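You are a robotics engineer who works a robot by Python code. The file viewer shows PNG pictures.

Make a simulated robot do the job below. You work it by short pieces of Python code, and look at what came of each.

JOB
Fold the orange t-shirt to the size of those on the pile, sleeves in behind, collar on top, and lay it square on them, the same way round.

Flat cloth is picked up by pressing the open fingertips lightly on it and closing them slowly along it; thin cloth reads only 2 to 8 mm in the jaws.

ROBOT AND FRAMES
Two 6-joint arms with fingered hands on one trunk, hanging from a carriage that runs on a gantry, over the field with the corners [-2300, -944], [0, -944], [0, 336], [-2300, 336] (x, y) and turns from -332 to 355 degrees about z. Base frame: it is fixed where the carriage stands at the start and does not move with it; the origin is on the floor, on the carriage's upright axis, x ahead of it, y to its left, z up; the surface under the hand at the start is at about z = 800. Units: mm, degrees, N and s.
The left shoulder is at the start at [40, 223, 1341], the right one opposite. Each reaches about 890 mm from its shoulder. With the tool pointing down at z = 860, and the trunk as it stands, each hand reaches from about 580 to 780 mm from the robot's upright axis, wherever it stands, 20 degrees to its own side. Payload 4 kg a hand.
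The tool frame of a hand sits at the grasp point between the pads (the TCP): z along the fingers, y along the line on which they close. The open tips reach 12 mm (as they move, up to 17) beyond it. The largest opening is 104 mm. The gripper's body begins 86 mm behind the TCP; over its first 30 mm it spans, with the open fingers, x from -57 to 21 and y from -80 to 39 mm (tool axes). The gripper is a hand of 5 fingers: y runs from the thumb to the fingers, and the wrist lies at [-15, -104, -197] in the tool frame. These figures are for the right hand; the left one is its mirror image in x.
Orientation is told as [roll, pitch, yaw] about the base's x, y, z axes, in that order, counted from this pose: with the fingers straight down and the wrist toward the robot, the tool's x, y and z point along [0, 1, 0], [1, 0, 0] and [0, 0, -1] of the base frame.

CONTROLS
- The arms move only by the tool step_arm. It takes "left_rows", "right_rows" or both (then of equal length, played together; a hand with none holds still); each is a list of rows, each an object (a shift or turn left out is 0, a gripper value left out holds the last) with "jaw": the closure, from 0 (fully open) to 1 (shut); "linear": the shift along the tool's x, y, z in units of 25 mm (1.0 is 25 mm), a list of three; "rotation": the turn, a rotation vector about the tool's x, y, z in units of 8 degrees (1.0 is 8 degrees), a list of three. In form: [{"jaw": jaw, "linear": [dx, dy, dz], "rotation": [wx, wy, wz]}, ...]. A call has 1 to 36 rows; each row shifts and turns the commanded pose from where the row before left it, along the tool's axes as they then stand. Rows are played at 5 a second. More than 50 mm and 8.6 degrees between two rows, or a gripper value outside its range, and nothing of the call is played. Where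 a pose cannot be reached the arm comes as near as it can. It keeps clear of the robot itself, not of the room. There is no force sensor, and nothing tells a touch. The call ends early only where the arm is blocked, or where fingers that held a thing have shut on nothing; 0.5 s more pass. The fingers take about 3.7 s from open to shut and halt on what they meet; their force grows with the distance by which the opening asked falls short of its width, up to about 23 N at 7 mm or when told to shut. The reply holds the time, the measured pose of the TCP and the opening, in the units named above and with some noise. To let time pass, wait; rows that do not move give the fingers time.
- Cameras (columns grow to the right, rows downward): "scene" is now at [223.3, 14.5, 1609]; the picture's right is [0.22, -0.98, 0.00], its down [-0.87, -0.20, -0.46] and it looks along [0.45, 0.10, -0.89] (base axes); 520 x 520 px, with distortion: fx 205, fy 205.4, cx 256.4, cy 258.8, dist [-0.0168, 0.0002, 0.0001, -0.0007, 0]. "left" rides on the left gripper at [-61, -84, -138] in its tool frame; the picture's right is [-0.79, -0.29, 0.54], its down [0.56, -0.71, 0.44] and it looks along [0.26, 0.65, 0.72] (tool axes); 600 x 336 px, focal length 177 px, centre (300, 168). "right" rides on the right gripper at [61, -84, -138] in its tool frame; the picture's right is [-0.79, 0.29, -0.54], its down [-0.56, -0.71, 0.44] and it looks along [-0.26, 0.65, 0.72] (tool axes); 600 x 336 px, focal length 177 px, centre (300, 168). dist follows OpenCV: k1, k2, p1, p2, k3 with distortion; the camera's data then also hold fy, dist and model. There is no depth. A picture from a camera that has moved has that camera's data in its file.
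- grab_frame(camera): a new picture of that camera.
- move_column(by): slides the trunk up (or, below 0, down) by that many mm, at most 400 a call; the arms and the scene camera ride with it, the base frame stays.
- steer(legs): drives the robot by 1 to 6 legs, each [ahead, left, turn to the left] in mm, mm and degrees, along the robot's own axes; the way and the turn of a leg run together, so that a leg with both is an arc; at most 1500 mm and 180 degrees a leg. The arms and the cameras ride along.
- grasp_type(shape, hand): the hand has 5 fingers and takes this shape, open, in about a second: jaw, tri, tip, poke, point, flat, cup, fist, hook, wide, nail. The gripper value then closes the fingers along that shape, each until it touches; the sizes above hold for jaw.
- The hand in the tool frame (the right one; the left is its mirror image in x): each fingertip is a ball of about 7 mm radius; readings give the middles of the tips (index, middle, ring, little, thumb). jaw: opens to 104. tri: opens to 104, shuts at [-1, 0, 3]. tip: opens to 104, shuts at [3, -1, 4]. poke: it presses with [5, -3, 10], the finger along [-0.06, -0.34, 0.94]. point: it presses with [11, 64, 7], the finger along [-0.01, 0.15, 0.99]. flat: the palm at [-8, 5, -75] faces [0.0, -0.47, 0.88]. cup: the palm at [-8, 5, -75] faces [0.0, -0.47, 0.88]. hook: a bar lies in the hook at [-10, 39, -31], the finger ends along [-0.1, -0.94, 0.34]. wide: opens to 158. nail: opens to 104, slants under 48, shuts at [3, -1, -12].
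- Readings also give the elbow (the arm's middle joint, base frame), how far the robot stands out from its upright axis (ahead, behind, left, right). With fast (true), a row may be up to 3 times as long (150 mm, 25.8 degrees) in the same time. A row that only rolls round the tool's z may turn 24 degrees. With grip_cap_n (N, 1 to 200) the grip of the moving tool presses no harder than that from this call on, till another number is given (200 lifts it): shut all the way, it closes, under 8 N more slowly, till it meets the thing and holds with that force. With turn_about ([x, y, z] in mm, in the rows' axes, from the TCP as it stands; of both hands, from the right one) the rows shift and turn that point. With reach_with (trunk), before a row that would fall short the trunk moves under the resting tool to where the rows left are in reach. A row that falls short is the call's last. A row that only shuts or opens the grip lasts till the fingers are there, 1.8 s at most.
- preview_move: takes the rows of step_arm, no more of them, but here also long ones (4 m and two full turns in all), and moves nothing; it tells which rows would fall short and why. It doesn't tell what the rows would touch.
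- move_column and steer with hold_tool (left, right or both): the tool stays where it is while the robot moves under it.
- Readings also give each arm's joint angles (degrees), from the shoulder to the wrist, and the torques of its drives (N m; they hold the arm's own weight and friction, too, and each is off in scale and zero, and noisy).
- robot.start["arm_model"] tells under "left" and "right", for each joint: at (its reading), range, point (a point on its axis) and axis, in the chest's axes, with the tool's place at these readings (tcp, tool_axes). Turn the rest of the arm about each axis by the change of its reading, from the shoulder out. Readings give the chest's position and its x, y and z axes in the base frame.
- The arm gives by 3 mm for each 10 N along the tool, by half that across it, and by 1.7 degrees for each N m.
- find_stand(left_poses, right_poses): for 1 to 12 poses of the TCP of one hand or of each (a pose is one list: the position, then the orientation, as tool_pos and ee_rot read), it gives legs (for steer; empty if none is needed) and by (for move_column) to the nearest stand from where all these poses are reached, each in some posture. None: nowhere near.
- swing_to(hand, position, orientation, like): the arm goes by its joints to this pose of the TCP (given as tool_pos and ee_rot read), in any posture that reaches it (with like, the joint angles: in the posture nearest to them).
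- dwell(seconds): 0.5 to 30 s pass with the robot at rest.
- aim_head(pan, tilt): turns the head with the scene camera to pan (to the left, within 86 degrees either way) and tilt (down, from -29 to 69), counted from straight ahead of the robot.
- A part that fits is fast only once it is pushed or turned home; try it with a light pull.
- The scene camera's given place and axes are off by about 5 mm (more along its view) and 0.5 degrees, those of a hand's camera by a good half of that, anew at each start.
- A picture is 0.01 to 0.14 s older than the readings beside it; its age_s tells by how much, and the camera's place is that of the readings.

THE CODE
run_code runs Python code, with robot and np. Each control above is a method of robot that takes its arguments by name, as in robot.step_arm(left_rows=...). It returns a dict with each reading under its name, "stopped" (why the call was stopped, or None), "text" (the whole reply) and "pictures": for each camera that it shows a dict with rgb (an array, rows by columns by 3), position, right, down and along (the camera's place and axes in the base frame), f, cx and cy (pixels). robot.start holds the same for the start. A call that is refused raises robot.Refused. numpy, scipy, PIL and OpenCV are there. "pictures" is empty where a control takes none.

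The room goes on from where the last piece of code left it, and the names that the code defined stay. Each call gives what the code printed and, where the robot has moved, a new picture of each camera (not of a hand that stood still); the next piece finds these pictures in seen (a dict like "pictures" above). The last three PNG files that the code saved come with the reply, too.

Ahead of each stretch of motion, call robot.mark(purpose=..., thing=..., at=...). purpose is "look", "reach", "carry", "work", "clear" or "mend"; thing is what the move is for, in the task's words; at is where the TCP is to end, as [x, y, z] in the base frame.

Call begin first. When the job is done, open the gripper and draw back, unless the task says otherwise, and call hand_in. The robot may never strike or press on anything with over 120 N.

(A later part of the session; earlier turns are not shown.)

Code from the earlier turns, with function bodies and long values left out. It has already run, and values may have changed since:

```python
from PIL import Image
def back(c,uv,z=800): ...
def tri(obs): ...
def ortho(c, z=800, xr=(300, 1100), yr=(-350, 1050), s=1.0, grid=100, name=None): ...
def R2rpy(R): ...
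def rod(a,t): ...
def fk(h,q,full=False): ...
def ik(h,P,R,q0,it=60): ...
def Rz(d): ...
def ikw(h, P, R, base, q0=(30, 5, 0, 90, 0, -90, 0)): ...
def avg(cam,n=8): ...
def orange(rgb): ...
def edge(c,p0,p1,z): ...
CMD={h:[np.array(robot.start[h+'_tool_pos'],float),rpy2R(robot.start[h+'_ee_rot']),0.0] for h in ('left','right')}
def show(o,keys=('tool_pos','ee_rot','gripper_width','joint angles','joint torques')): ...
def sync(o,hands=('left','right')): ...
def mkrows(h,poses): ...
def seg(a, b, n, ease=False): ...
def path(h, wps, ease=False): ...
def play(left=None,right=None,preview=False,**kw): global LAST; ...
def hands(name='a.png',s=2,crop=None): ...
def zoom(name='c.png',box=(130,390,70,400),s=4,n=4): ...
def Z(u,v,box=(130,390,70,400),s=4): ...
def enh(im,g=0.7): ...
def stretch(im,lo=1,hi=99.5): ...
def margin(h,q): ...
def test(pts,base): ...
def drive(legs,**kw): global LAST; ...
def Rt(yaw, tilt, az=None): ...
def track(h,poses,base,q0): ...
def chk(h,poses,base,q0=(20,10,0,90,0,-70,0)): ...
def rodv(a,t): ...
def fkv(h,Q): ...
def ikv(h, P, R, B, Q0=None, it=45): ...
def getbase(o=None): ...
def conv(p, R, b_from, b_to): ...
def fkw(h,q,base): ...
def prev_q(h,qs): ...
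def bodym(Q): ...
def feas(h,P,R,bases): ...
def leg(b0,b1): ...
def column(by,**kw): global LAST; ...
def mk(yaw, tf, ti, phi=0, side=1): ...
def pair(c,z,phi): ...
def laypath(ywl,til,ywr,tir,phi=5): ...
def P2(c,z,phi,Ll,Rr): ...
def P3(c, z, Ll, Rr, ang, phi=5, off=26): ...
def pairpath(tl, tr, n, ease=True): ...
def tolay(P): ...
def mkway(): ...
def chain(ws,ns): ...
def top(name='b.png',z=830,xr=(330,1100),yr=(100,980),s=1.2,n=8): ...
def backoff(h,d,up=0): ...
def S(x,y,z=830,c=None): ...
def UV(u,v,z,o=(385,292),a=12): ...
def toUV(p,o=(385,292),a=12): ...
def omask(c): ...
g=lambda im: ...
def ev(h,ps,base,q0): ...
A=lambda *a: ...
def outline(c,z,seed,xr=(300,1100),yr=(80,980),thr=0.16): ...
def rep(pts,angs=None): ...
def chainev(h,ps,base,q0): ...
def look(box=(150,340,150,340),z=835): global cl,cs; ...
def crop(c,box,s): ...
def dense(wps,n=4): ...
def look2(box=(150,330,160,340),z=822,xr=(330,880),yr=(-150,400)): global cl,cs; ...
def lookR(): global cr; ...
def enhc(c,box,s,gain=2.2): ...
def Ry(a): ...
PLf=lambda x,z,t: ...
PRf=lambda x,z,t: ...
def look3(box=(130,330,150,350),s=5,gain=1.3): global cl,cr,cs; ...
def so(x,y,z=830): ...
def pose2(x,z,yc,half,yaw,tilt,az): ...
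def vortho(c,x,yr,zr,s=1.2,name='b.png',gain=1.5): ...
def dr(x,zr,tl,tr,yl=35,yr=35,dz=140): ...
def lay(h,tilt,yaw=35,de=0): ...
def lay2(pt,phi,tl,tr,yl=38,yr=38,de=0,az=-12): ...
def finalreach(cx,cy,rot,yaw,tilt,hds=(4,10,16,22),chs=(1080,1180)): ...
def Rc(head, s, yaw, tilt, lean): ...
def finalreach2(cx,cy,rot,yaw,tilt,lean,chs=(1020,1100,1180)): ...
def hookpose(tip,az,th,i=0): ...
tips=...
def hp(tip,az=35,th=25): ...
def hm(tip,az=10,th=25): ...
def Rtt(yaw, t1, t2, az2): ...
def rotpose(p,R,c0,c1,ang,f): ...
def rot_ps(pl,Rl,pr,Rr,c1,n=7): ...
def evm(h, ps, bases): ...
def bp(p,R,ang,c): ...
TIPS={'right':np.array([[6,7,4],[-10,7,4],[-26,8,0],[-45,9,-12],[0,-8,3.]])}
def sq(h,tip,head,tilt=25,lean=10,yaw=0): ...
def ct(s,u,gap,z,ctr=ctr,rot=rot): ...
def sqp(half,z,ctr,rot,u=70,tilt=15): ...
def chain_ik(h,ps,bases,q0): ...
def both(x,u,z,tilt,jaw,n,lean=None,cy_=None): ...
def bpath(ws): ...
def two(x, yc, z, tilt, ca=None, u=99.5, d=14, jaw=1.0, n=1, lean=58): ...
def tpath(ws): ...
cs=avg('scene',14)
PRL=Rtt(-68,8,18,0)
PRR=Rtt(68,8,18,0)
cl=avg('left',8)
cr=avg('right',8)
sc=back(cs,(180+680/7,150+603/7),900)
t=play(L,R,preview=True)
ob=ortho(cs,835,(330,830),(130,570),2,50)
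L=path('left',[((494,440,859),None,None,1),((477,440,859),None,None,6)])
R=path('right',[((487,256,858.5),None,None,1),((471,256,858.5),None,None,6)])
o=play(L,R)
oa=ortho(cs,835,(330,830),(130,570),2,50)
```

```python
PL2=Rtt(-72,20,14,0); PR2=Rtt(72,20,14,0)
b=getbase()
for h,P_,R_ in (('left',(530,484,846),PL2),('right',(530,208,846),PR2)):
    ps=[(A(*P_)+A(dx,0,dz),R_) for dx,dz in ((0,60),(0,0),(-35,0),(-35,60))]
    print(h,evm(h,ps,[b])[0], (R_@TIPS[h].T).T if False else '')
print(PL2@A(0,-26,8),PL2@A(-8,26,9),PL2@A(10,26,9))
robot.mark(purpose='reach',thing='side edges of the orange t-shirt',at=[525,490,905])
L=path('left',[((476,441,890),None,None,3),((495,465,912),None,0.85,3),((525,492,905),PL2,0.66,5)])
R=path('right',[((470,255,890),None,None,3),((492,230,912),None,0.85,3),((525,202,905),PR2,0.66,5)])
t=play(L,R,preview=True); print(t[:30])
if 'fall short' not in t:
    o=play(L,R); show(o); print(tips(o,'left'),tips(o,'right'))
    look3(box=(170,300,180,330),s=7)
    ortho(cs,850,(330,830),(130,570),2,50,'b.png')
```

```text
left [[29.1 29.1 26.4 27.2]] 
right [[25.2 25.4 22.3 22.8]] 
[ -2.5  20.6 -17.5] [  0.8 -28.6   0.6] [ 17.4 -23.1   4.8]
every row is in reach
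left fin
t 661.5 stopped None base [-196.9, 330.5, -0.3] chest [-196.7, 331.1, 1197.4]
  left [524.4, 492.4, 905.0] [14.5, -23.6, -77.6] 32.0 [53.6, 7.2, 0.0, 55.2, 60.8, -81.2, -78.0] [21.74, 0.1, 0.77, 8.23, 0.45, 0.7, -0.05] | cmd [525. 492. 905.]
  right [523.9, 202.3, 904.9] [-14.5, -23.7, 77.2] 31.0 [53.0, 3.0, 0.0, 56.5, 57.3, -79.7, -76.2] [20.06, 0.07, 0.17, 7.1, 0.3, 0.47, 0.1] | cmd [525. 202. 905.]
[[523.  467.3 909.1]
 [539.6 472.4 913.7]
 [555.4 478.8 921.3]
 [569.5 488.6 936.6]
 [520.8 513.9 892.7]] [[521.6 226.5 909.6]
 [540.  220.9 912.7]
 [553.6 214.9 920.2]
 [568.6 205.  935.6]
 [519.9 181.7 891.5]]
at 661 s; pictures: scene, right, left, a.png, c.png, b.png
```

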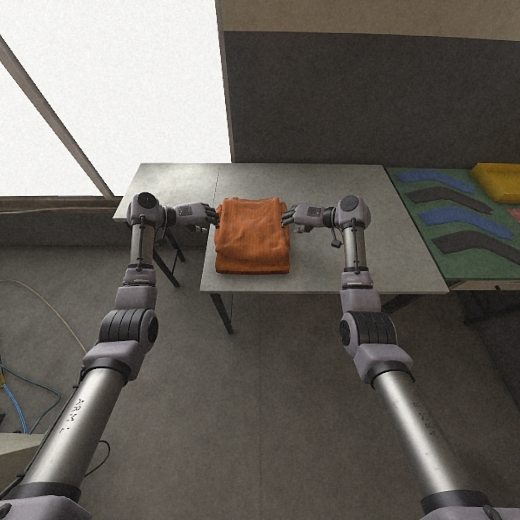

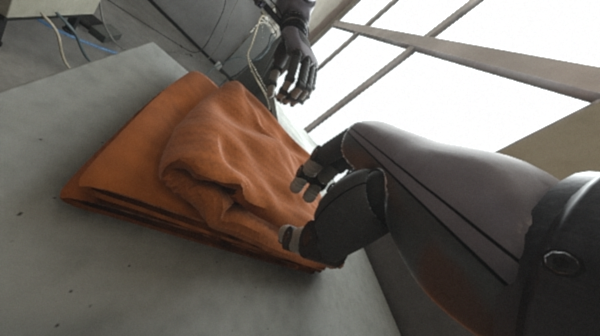

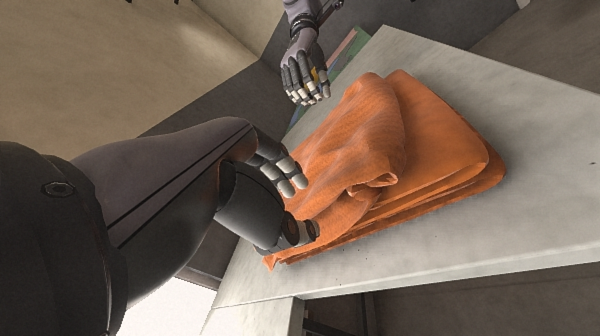

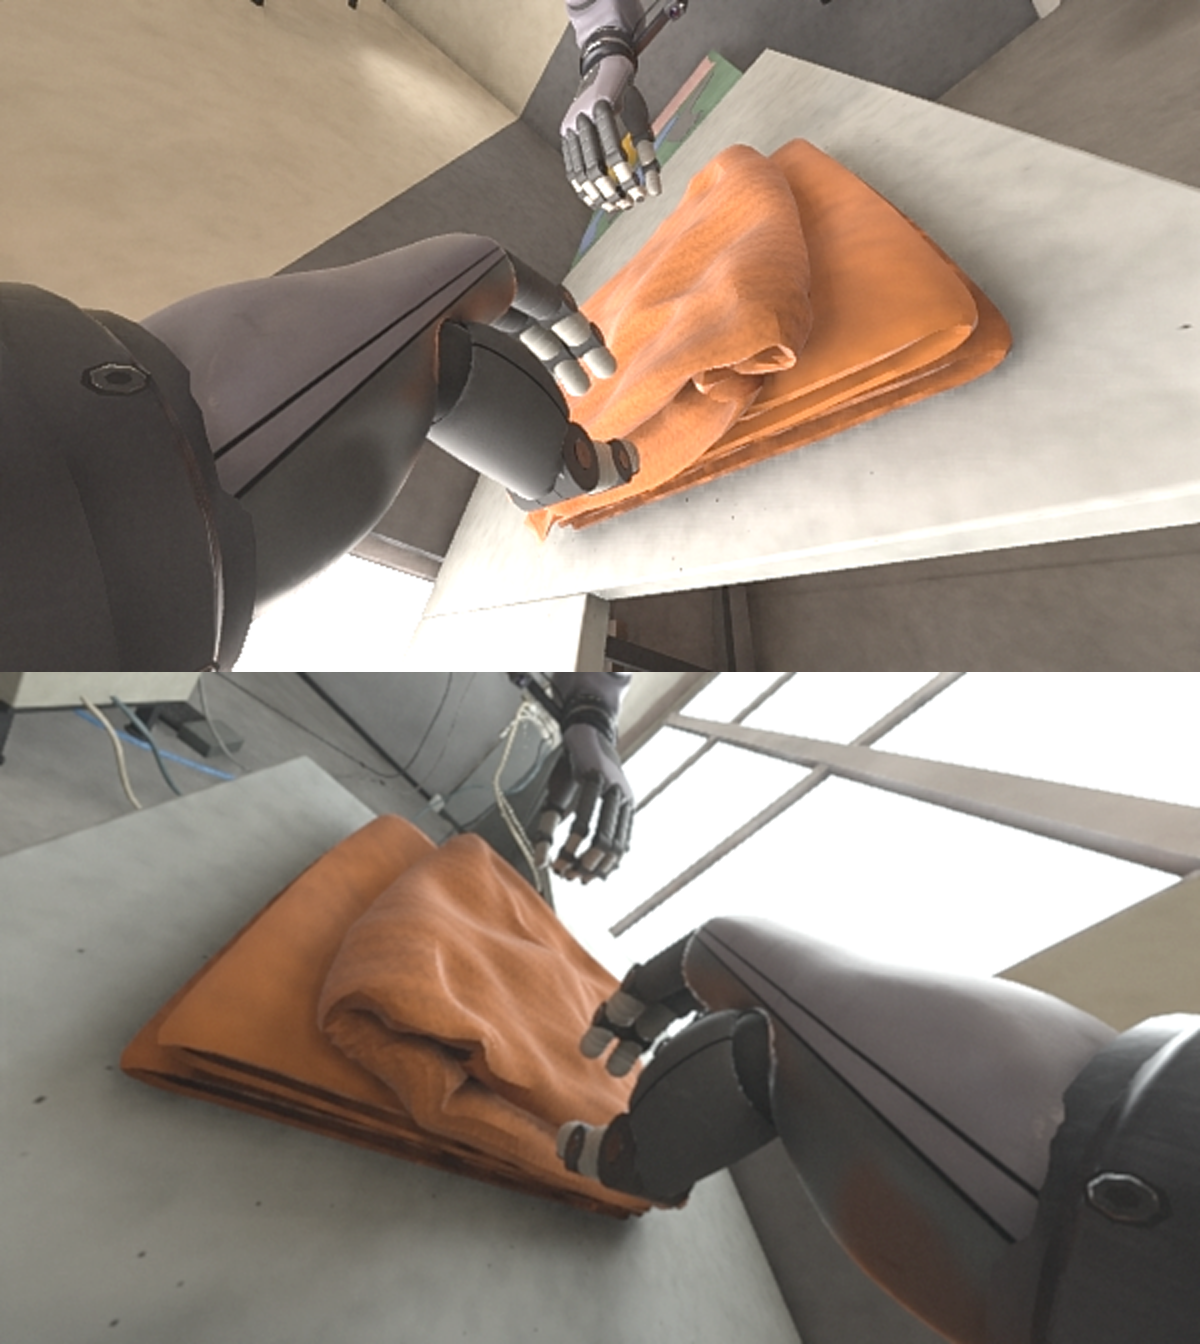

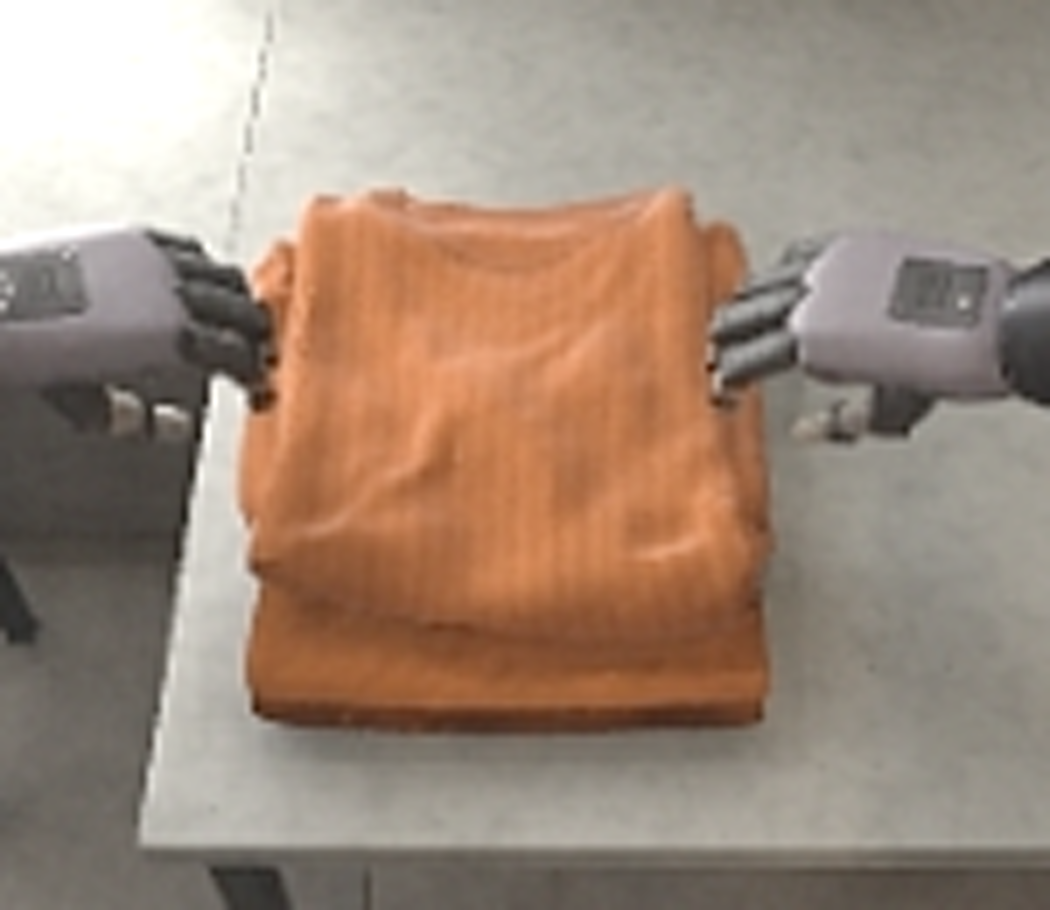

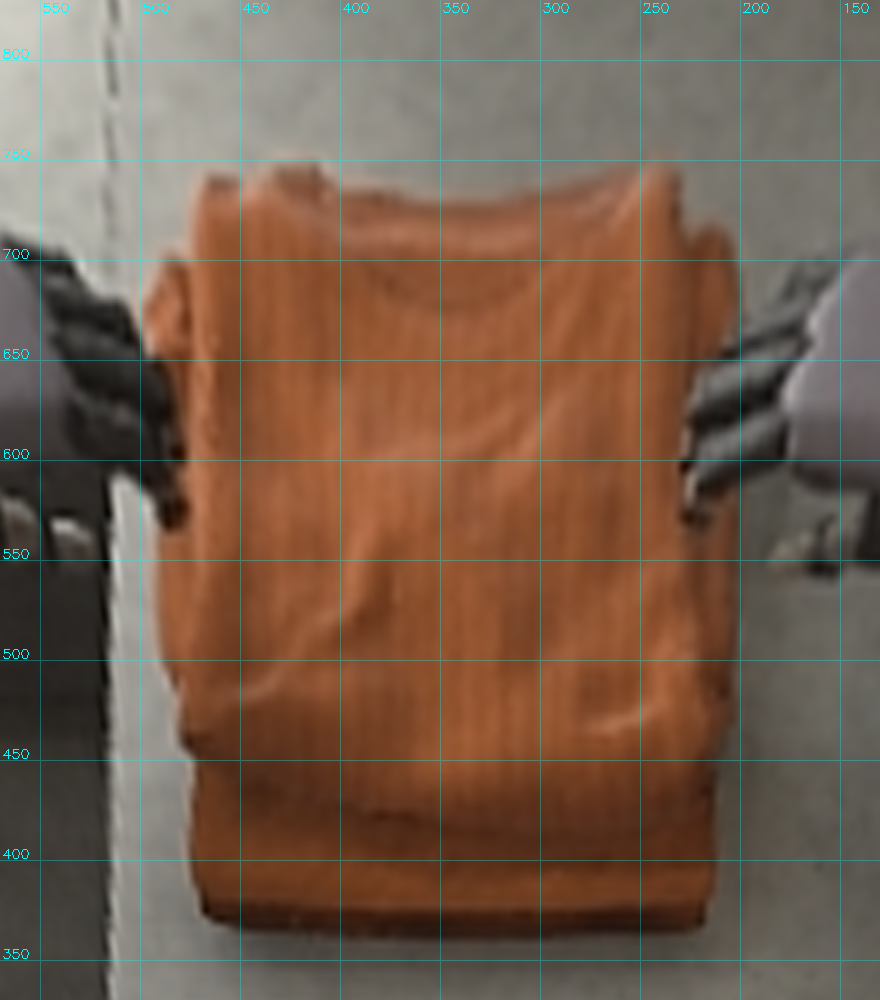

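```python
PL2=Rtt(-72,26,14,0); PR2=Rtt(72,26,14,0)
robot.mark(purpose='reach',thing='side edges of the orange t-shirt',at=[517,500,848])
L=path('left',[((518,502,875),PL2,0.70,4),((517,500,848),None,None,5)])
R=path('right',[((499,193,875),PR2,0.70,4),((497,195,848),None,None,5)])
t=play(L,R,preview=True); print(t[:600])
if 'fall short' not in t:
    o=play(L,R); show(o); print(tips(o,'left'),tips(o,'right'))
    look3(box=(170,300,180,330),s=7)
```

```text
every row is in reach
left fingertips at the last pose, as now bent (base frame): [[514.0, 476.0, 855.0], [531.0, 481.0, 859.0], [546.0, 488.0, 867.0], [560.0, 499.0, 881.0], [513.0, 521.0, 833.0]]
right fingertips at the last pose, as now bent (base frame): [[494.0, 218.0, 855.0], [511.0, 213.0, 858.0], [526.0, 206.0, 866.0], [541.0, 196.0, 881.0], [494.0, 176.0, 834.0]]
t 663.8 stopped None base [-196.9, 330.5, -0.3] chest [-196.6, 331.0, 1197.4]
  left [516.3, 500.5, 847.5] [15.3, -29.6, -79.1] 32.0 [52.7, 9.8, 0.0, 43.5, 71.5, -76.7, -91.5] [21.33, 0.72, 0.75, 8.18, 0.62, 0.45, -0.02] | cmd [517. 500. 848.]
  right [496.9, 195.4, 848.3] [-15.5, -29.5, 79.1] 31.4 [45.2, 6.0, 0.0, 58.1, 67.5, -76.6, -83.9] [18.34, 0.8, 0.2, 6.88, 0.44, 0.15, 0.12] | cmd [497. 195. 848.]
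[[515.  476.3 853.3]
 [531.  481.5 858.8]
 [545.3 489.9 864.5]
 [560.5 500.  880.2]
 [513.4 519.7 833. ]] [[494.8 219.5 854.5]
 [510.9 213.4 857.7]
 [525.7 207.1 865.9]
 [541.1 195.3 880.8]
 [493.9 176.1 832.8]]
at 664 s; pictures: scene, right, left, a.png, c.png
```

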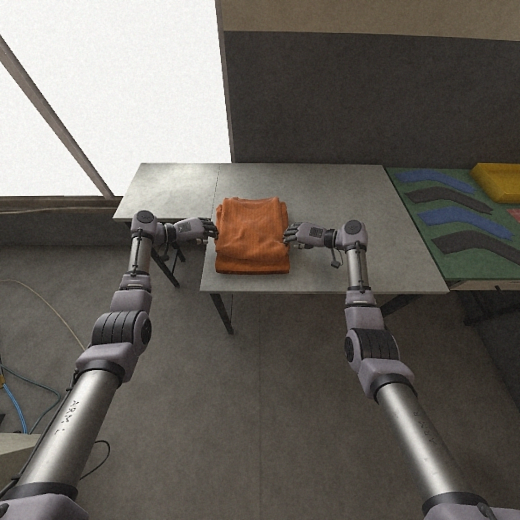

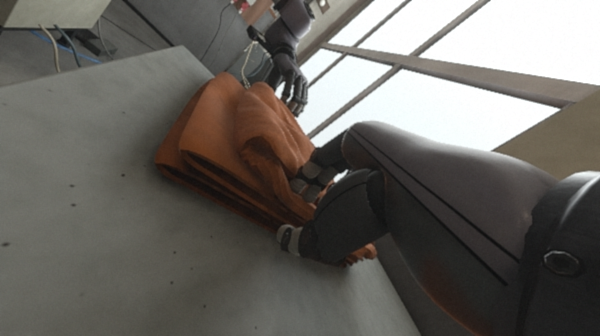

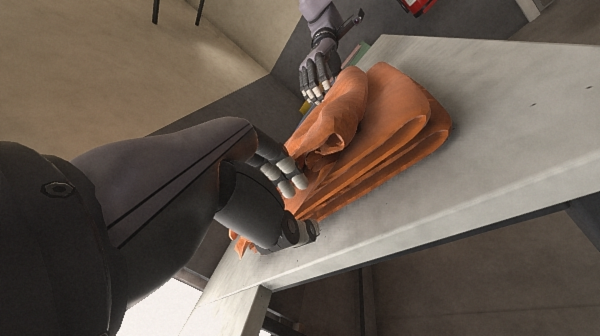

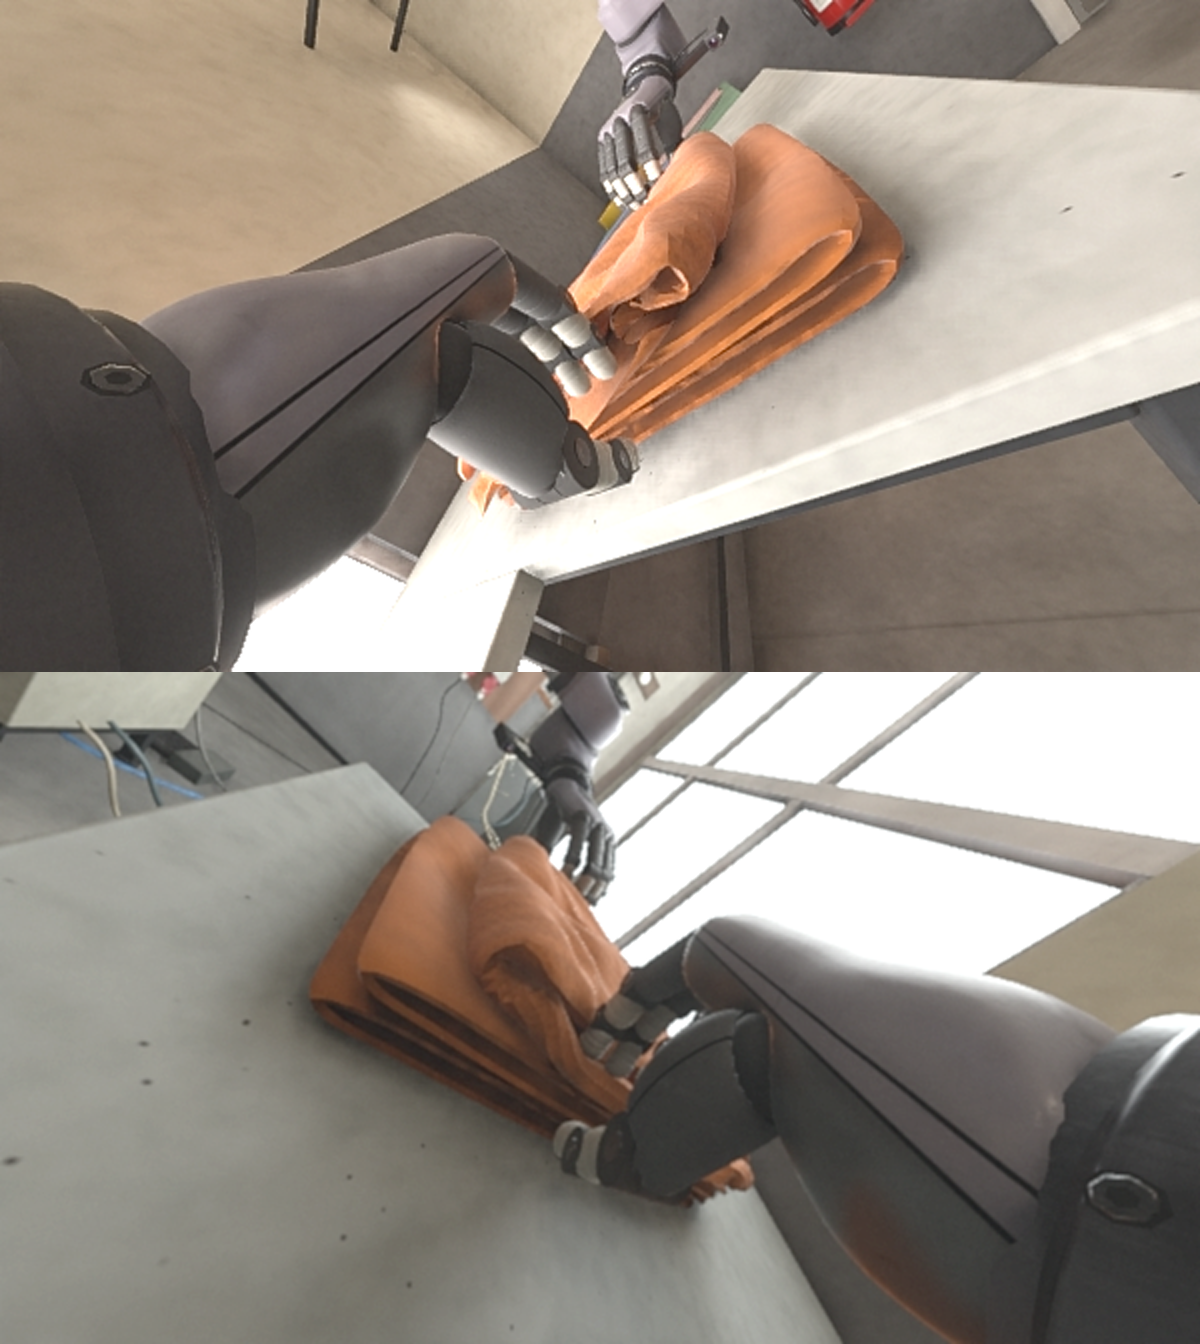

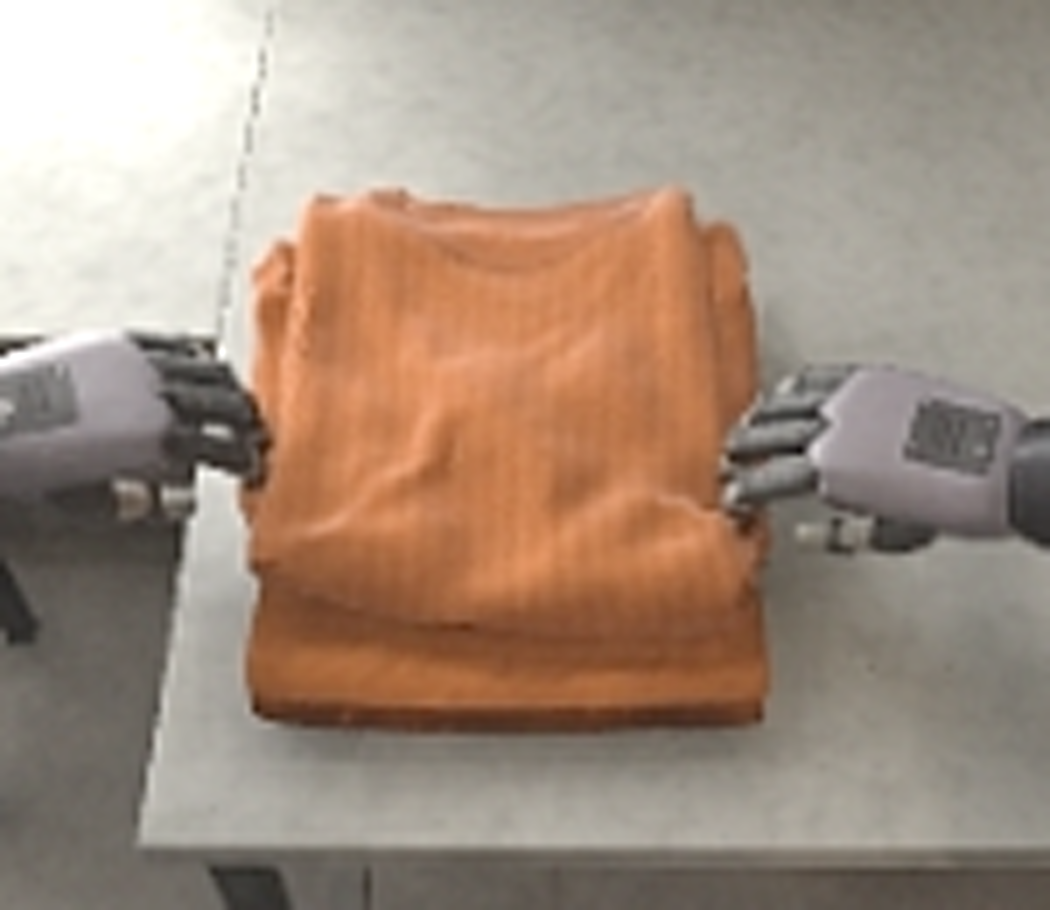

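```python
L=path('left',[((517,488,846.5),None,1.0,10),(None,None,1.0,2)])
R=path('right',[((497,204,846.5),None,1.0,10),(None,None,1.0,2)])
o=play(L,R); show(o); print(tips(o,'left'),tips(o,'right'))
look3(box=(170,300,180,330),s=7)
```

```text
t 666.7 stopped None base [-196.9, 330.5, -0.3] chest [-196.1, 331.0, 1197.4]
  left [516.5, 488.3, 847.3] [15.2, -29.6, -79.1] 0.0 [51.8, 8.6, 0.0, 45.4, 70.5, -76.2, -90.2] [21.32, 0.9, 0.76, 7.14, 0.49, 0.47, -0.13] | cmd [517.  488.  846.5]
  right [497.5, 204.4, 849.0] [-15.7, -29.6, 79.2] 3.6 [44.9, 5.1, 0.0, 58.8, 66.7, -76.2, -83.4] [16.04, 1.26, 0.14, 5.01, -0.25, -0.19, 0.03] | cmd [497.  204.  846.5]
[[513.  481.3 844.5]
 [527.7 487.7 847.1]
 [541.  495.6 851.7]
 [552.1 504.5 868.3]
 [518.4 490.4 842.5]] [[495.1 217.5 850.1]
 [510.2 211.3 852.8]
 [522.2 199.7 855.5]
 [534.4 190.5 871.8]
 [497.6 200.6 846.3]]
at 667 s; pictures: scene, right, left, a.png, c.png
```

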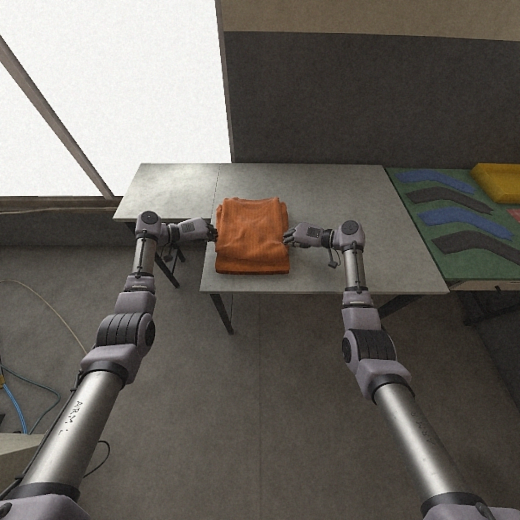

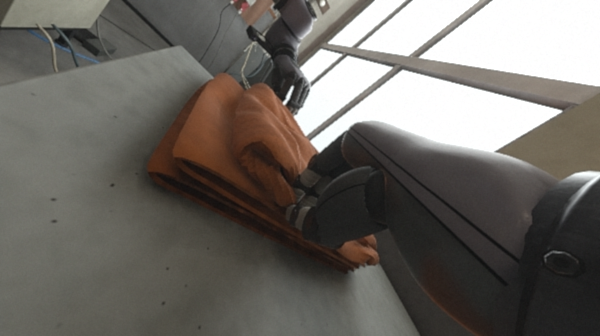

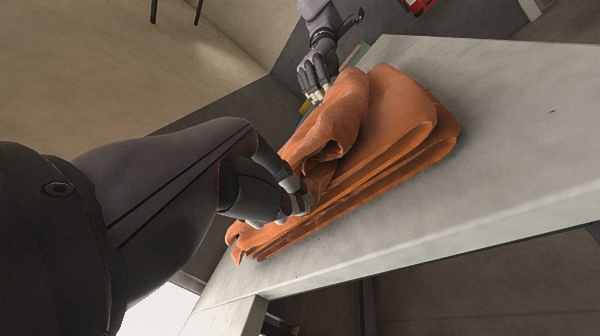

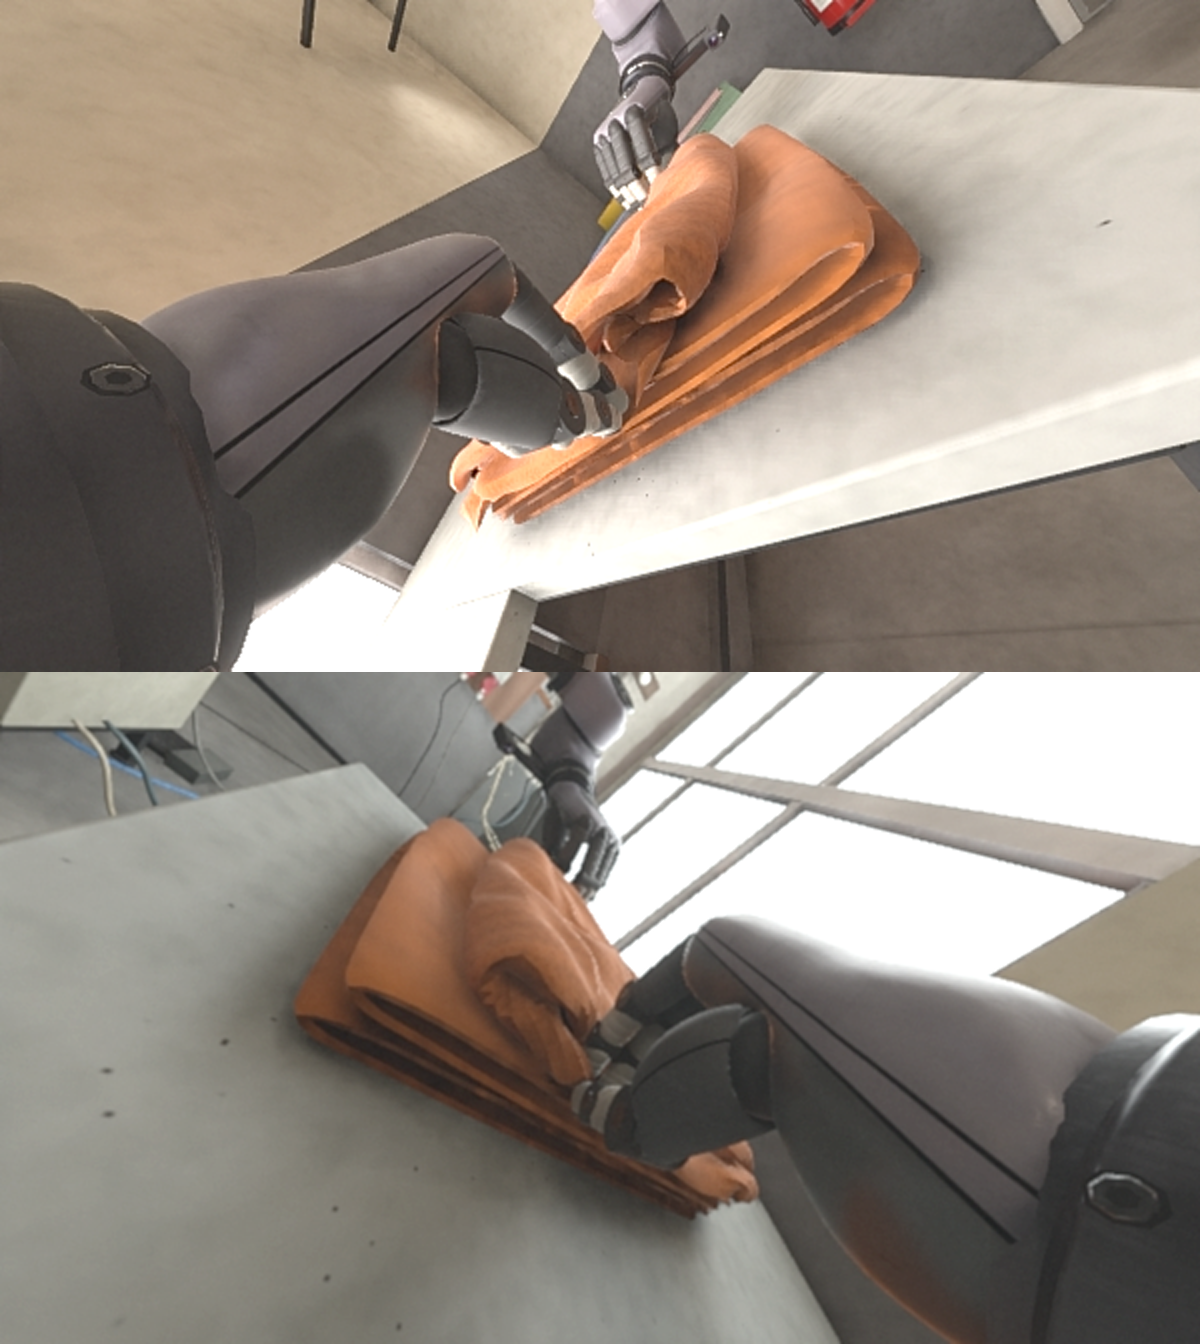

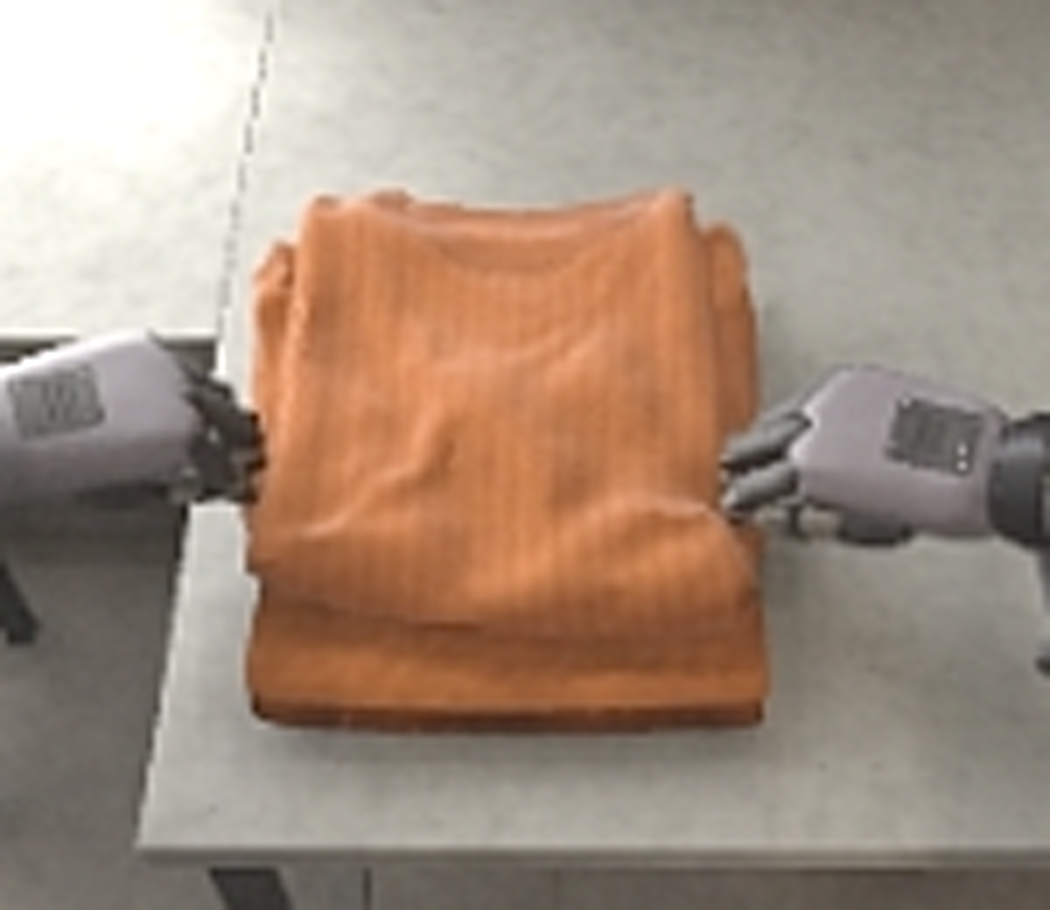

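```python
robot.mark(purpose='work',thing='orange t-shirt',at=[488,478,849])
ob=ortho(cs,850,(330,830),(130,570),2,50)
L=path('left',[((516,478,849),None,None,3),((500,478,849),None,None,6)])
R=path('right',[((497,206,851),None,None,3),((486,207,852),None,None,6)])
o=play(L,R); show(o); print(tips(o,'left'),tips(o,'right'))
look3(box=(170,300,180,330),s=7)
oa=ortho(cs,850,(330,830),(130,570),2,50)
Image.fromarray(np.hstack([ob,oa])).save('b.png')
```

```text
t 669.5 stopped None base [-196.9, 330.5, -0.3] chest [-195.9, 331.3, 1197.5]
  left [500.2, 477.9, 849.9] [15.3, -29.5, -79.1] 0.0 [45.7, 8.0, 0.0, 57.2, 69.1, -77.1, -84.3] [19.37, -0.21, 0.6, 6.96, 0.66, 0.16, -0.08] | cmd [500. 478. 849.]
  right [487.0, 207.2, 852.4] [-15.6, -29.5, 79.1] 0.0 [42.1, 5.0, 0.0, 64.4, 65.9, -77.1, -80.5] [17.35, 1.02, 0.31, 6.2, 0.32, -0.06, 0.1] | cmd [486. 207. 852.]
[[497.2 471.7 846.7]
 [510.8 476.7 848.5]
 [524.7 485.2 854.3]
 [535.8 494.1 871. ]
 [503.3 477.7 847.7]] [[484.5 220.7 851.6]
 [498.3 209.  853.2]
 [512.5 200.5 858.1]
 [523.9 190.9 874.1]
 [487.3 204.9 849.8]]
at 670 s; pictures: scene, right, left, a.png, c.png, b.png
```

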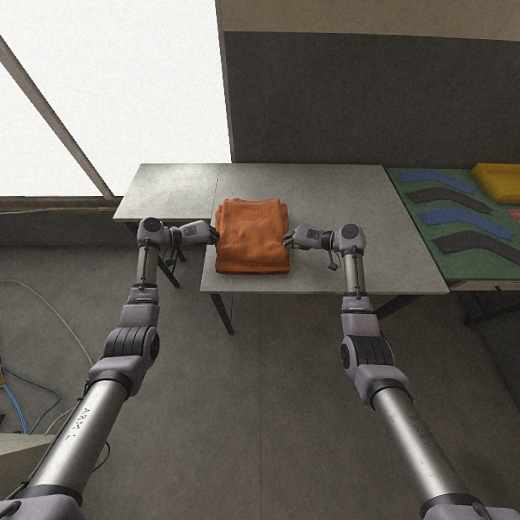

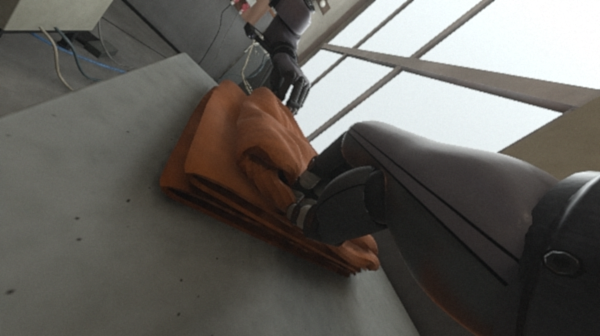

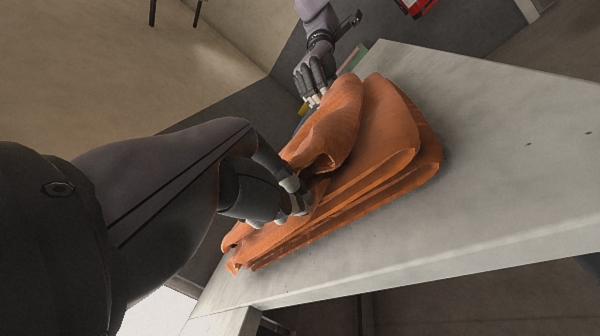

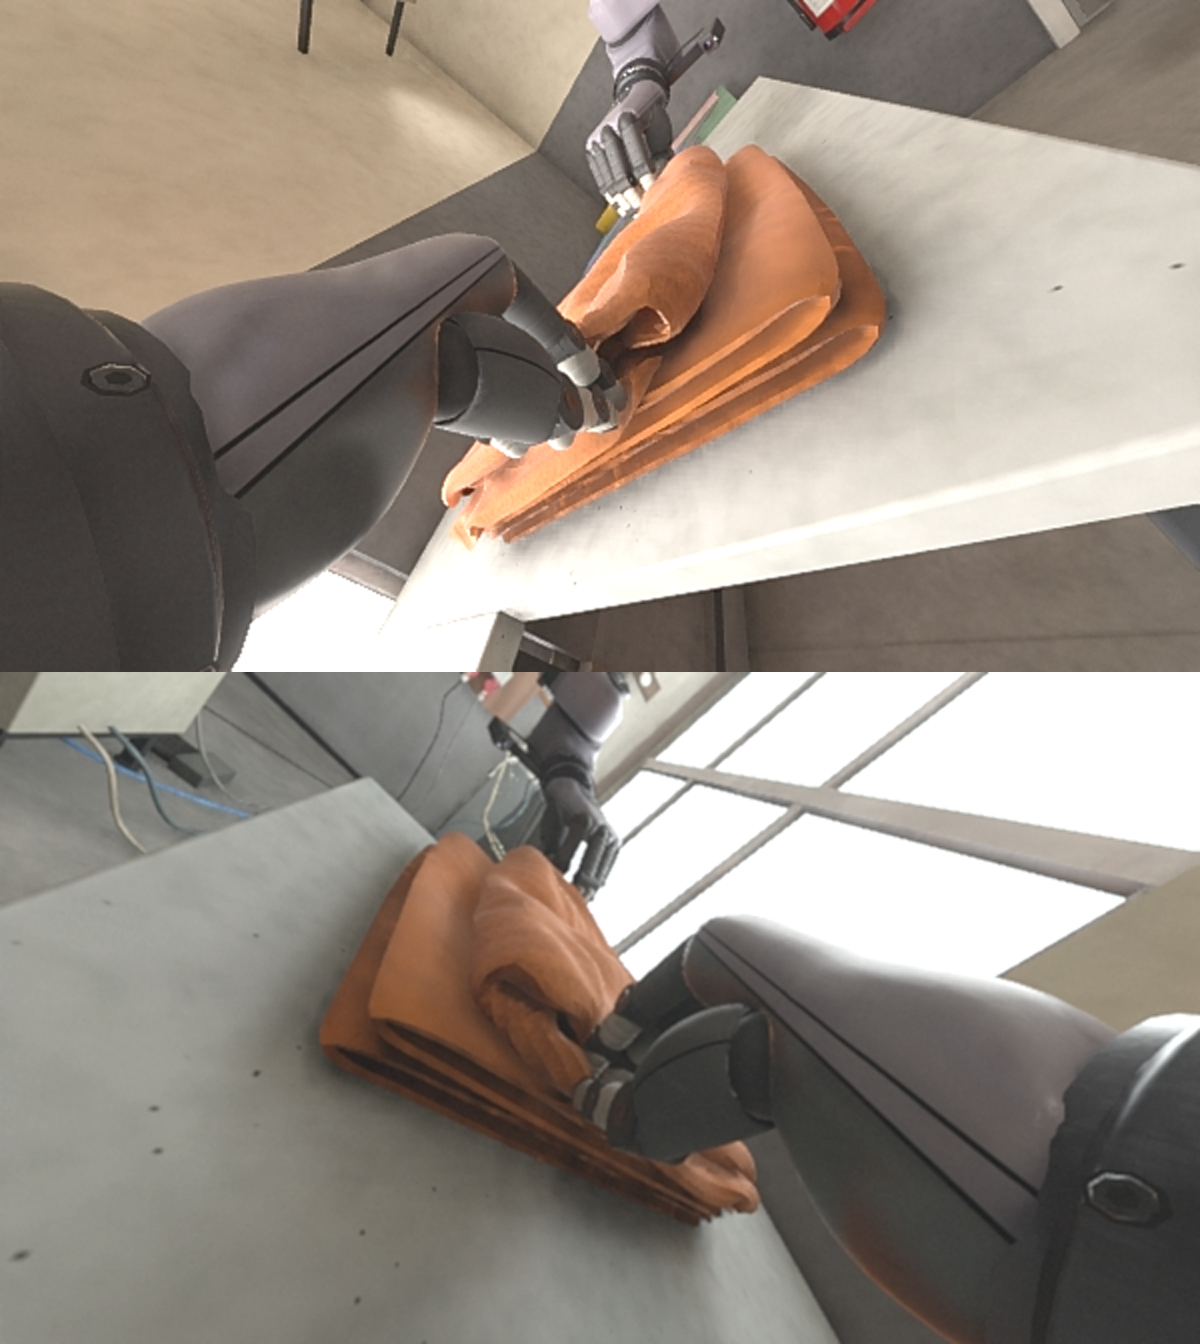

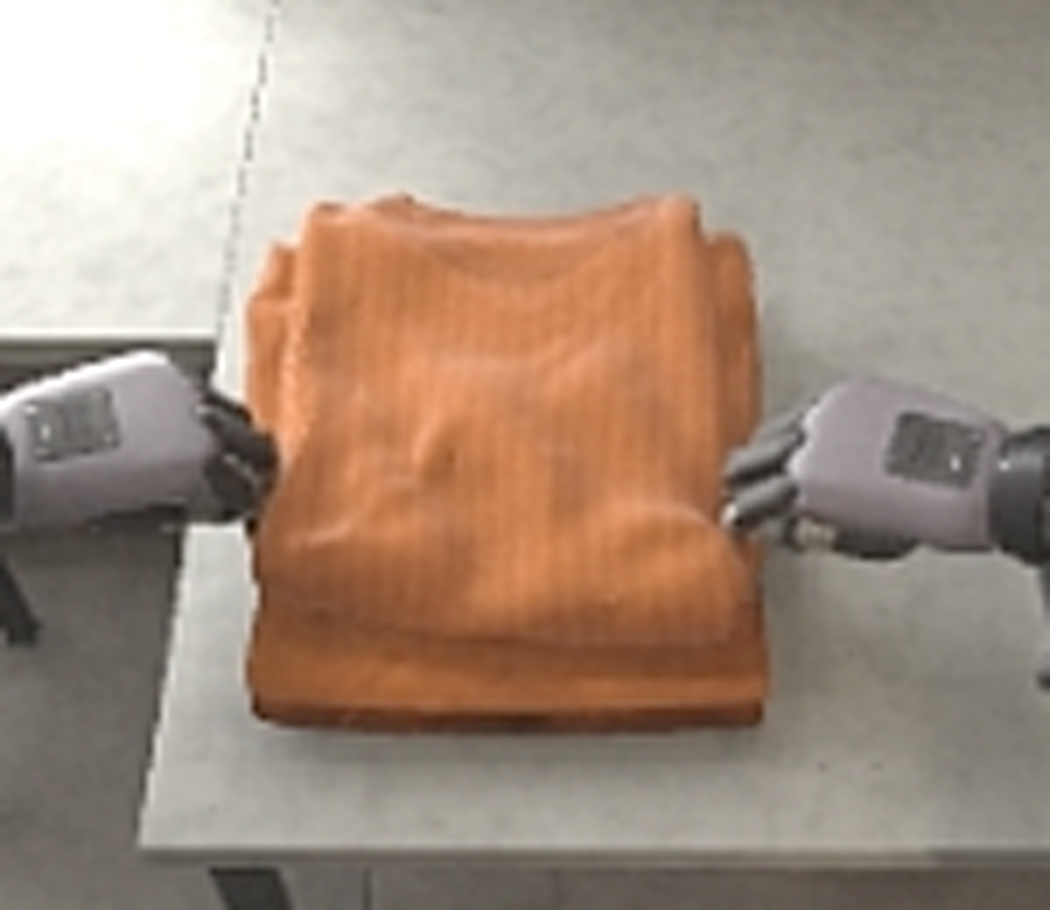

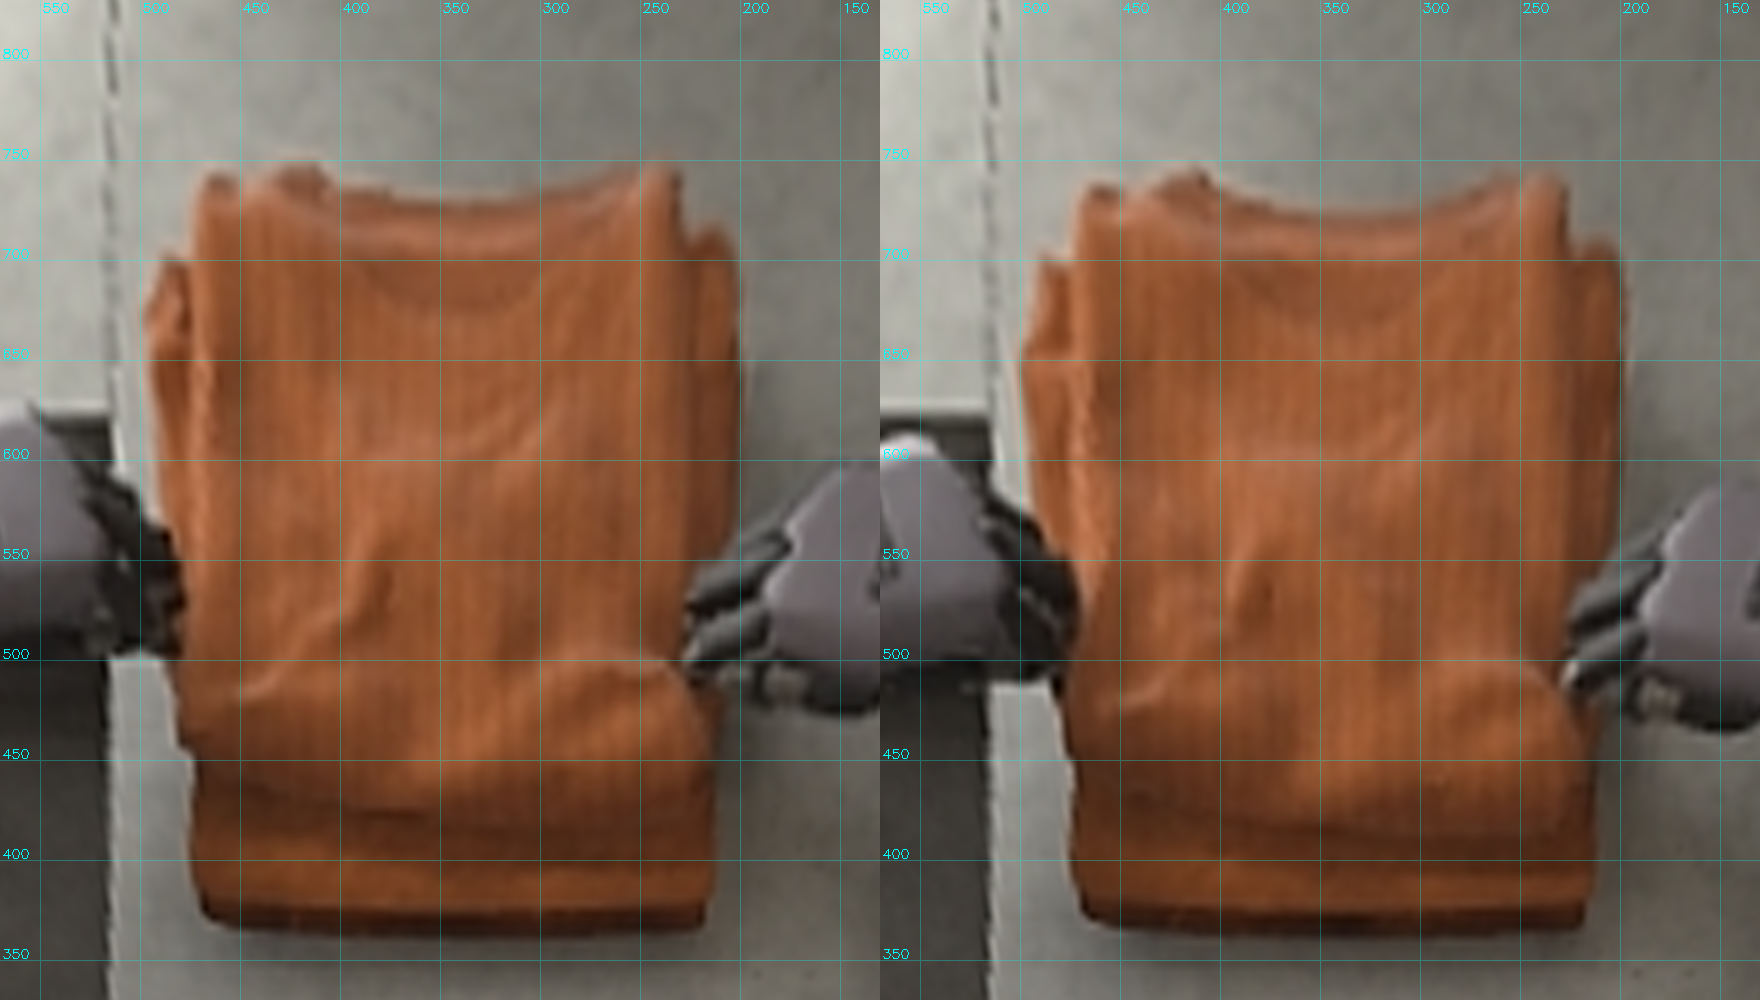

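```python
print(CMD['left'][0],CMD['right'][0])
ob=oa
L=path('left',[((498,477,847.5),None,None,1),((480,476,847.5),None,None,7)])
R=path('right',[((485,209,850),None,None,1),((473,210,850),None,None,7)])
o=play(L,R); show(o); print(tips(o,'left'),tips(o,'right'))
look3(box=(170,300,180,330),s=7)
oa=ortho(cs,850,(330,830),(130,570),2,50)
Image.fromarray(np.hstack([ob,oa])).save('b.png')
```

```text
[500. 478. 849.] [486. 207. 852.]
t 671.5 stopped None base [-196.9, 330.5, -0.3] chest [-195.4, 331.5, 1197.4]
  left [481.9, 476.9, 849.8] [15.5, -29.6, -79.2] 0.0 [40.6, 8.3, 0.0, 66.0, 69.1, -77.9, -80.6] [16.16, 0.12, 0.77, 5.75, 0.4, -0.59, 0.01] | cmd [480.  476.  847.5]
  right [474.2, 210.1, 850.8] [-15.7, -29.5, 79.1] 0.0 [38.9, 4.8, 0.0, 69.6, 65.5, -77.7, -78.5] [16.38, 1.28, 0.24, 5.61, 0.28, -0.24, 0.11] | cmd [473. 210. 850.]
[[478.9 470.7 846.6]
 [492.5 475.7 848.4]
 [506.4 484.2 854.3]
 [517.4 493.1 871. ]
 [485.  476.7 847.6]] [[472.2 223.8 850. ]
 [485.  211.3 853. ]
 [499.7 203.4 856.5]
 [511.5 192.9 872.4]
 [476.4 209.7 850.3]]
at 672 s; pictures: scene, right, left, a.png, c.png, b.png
```

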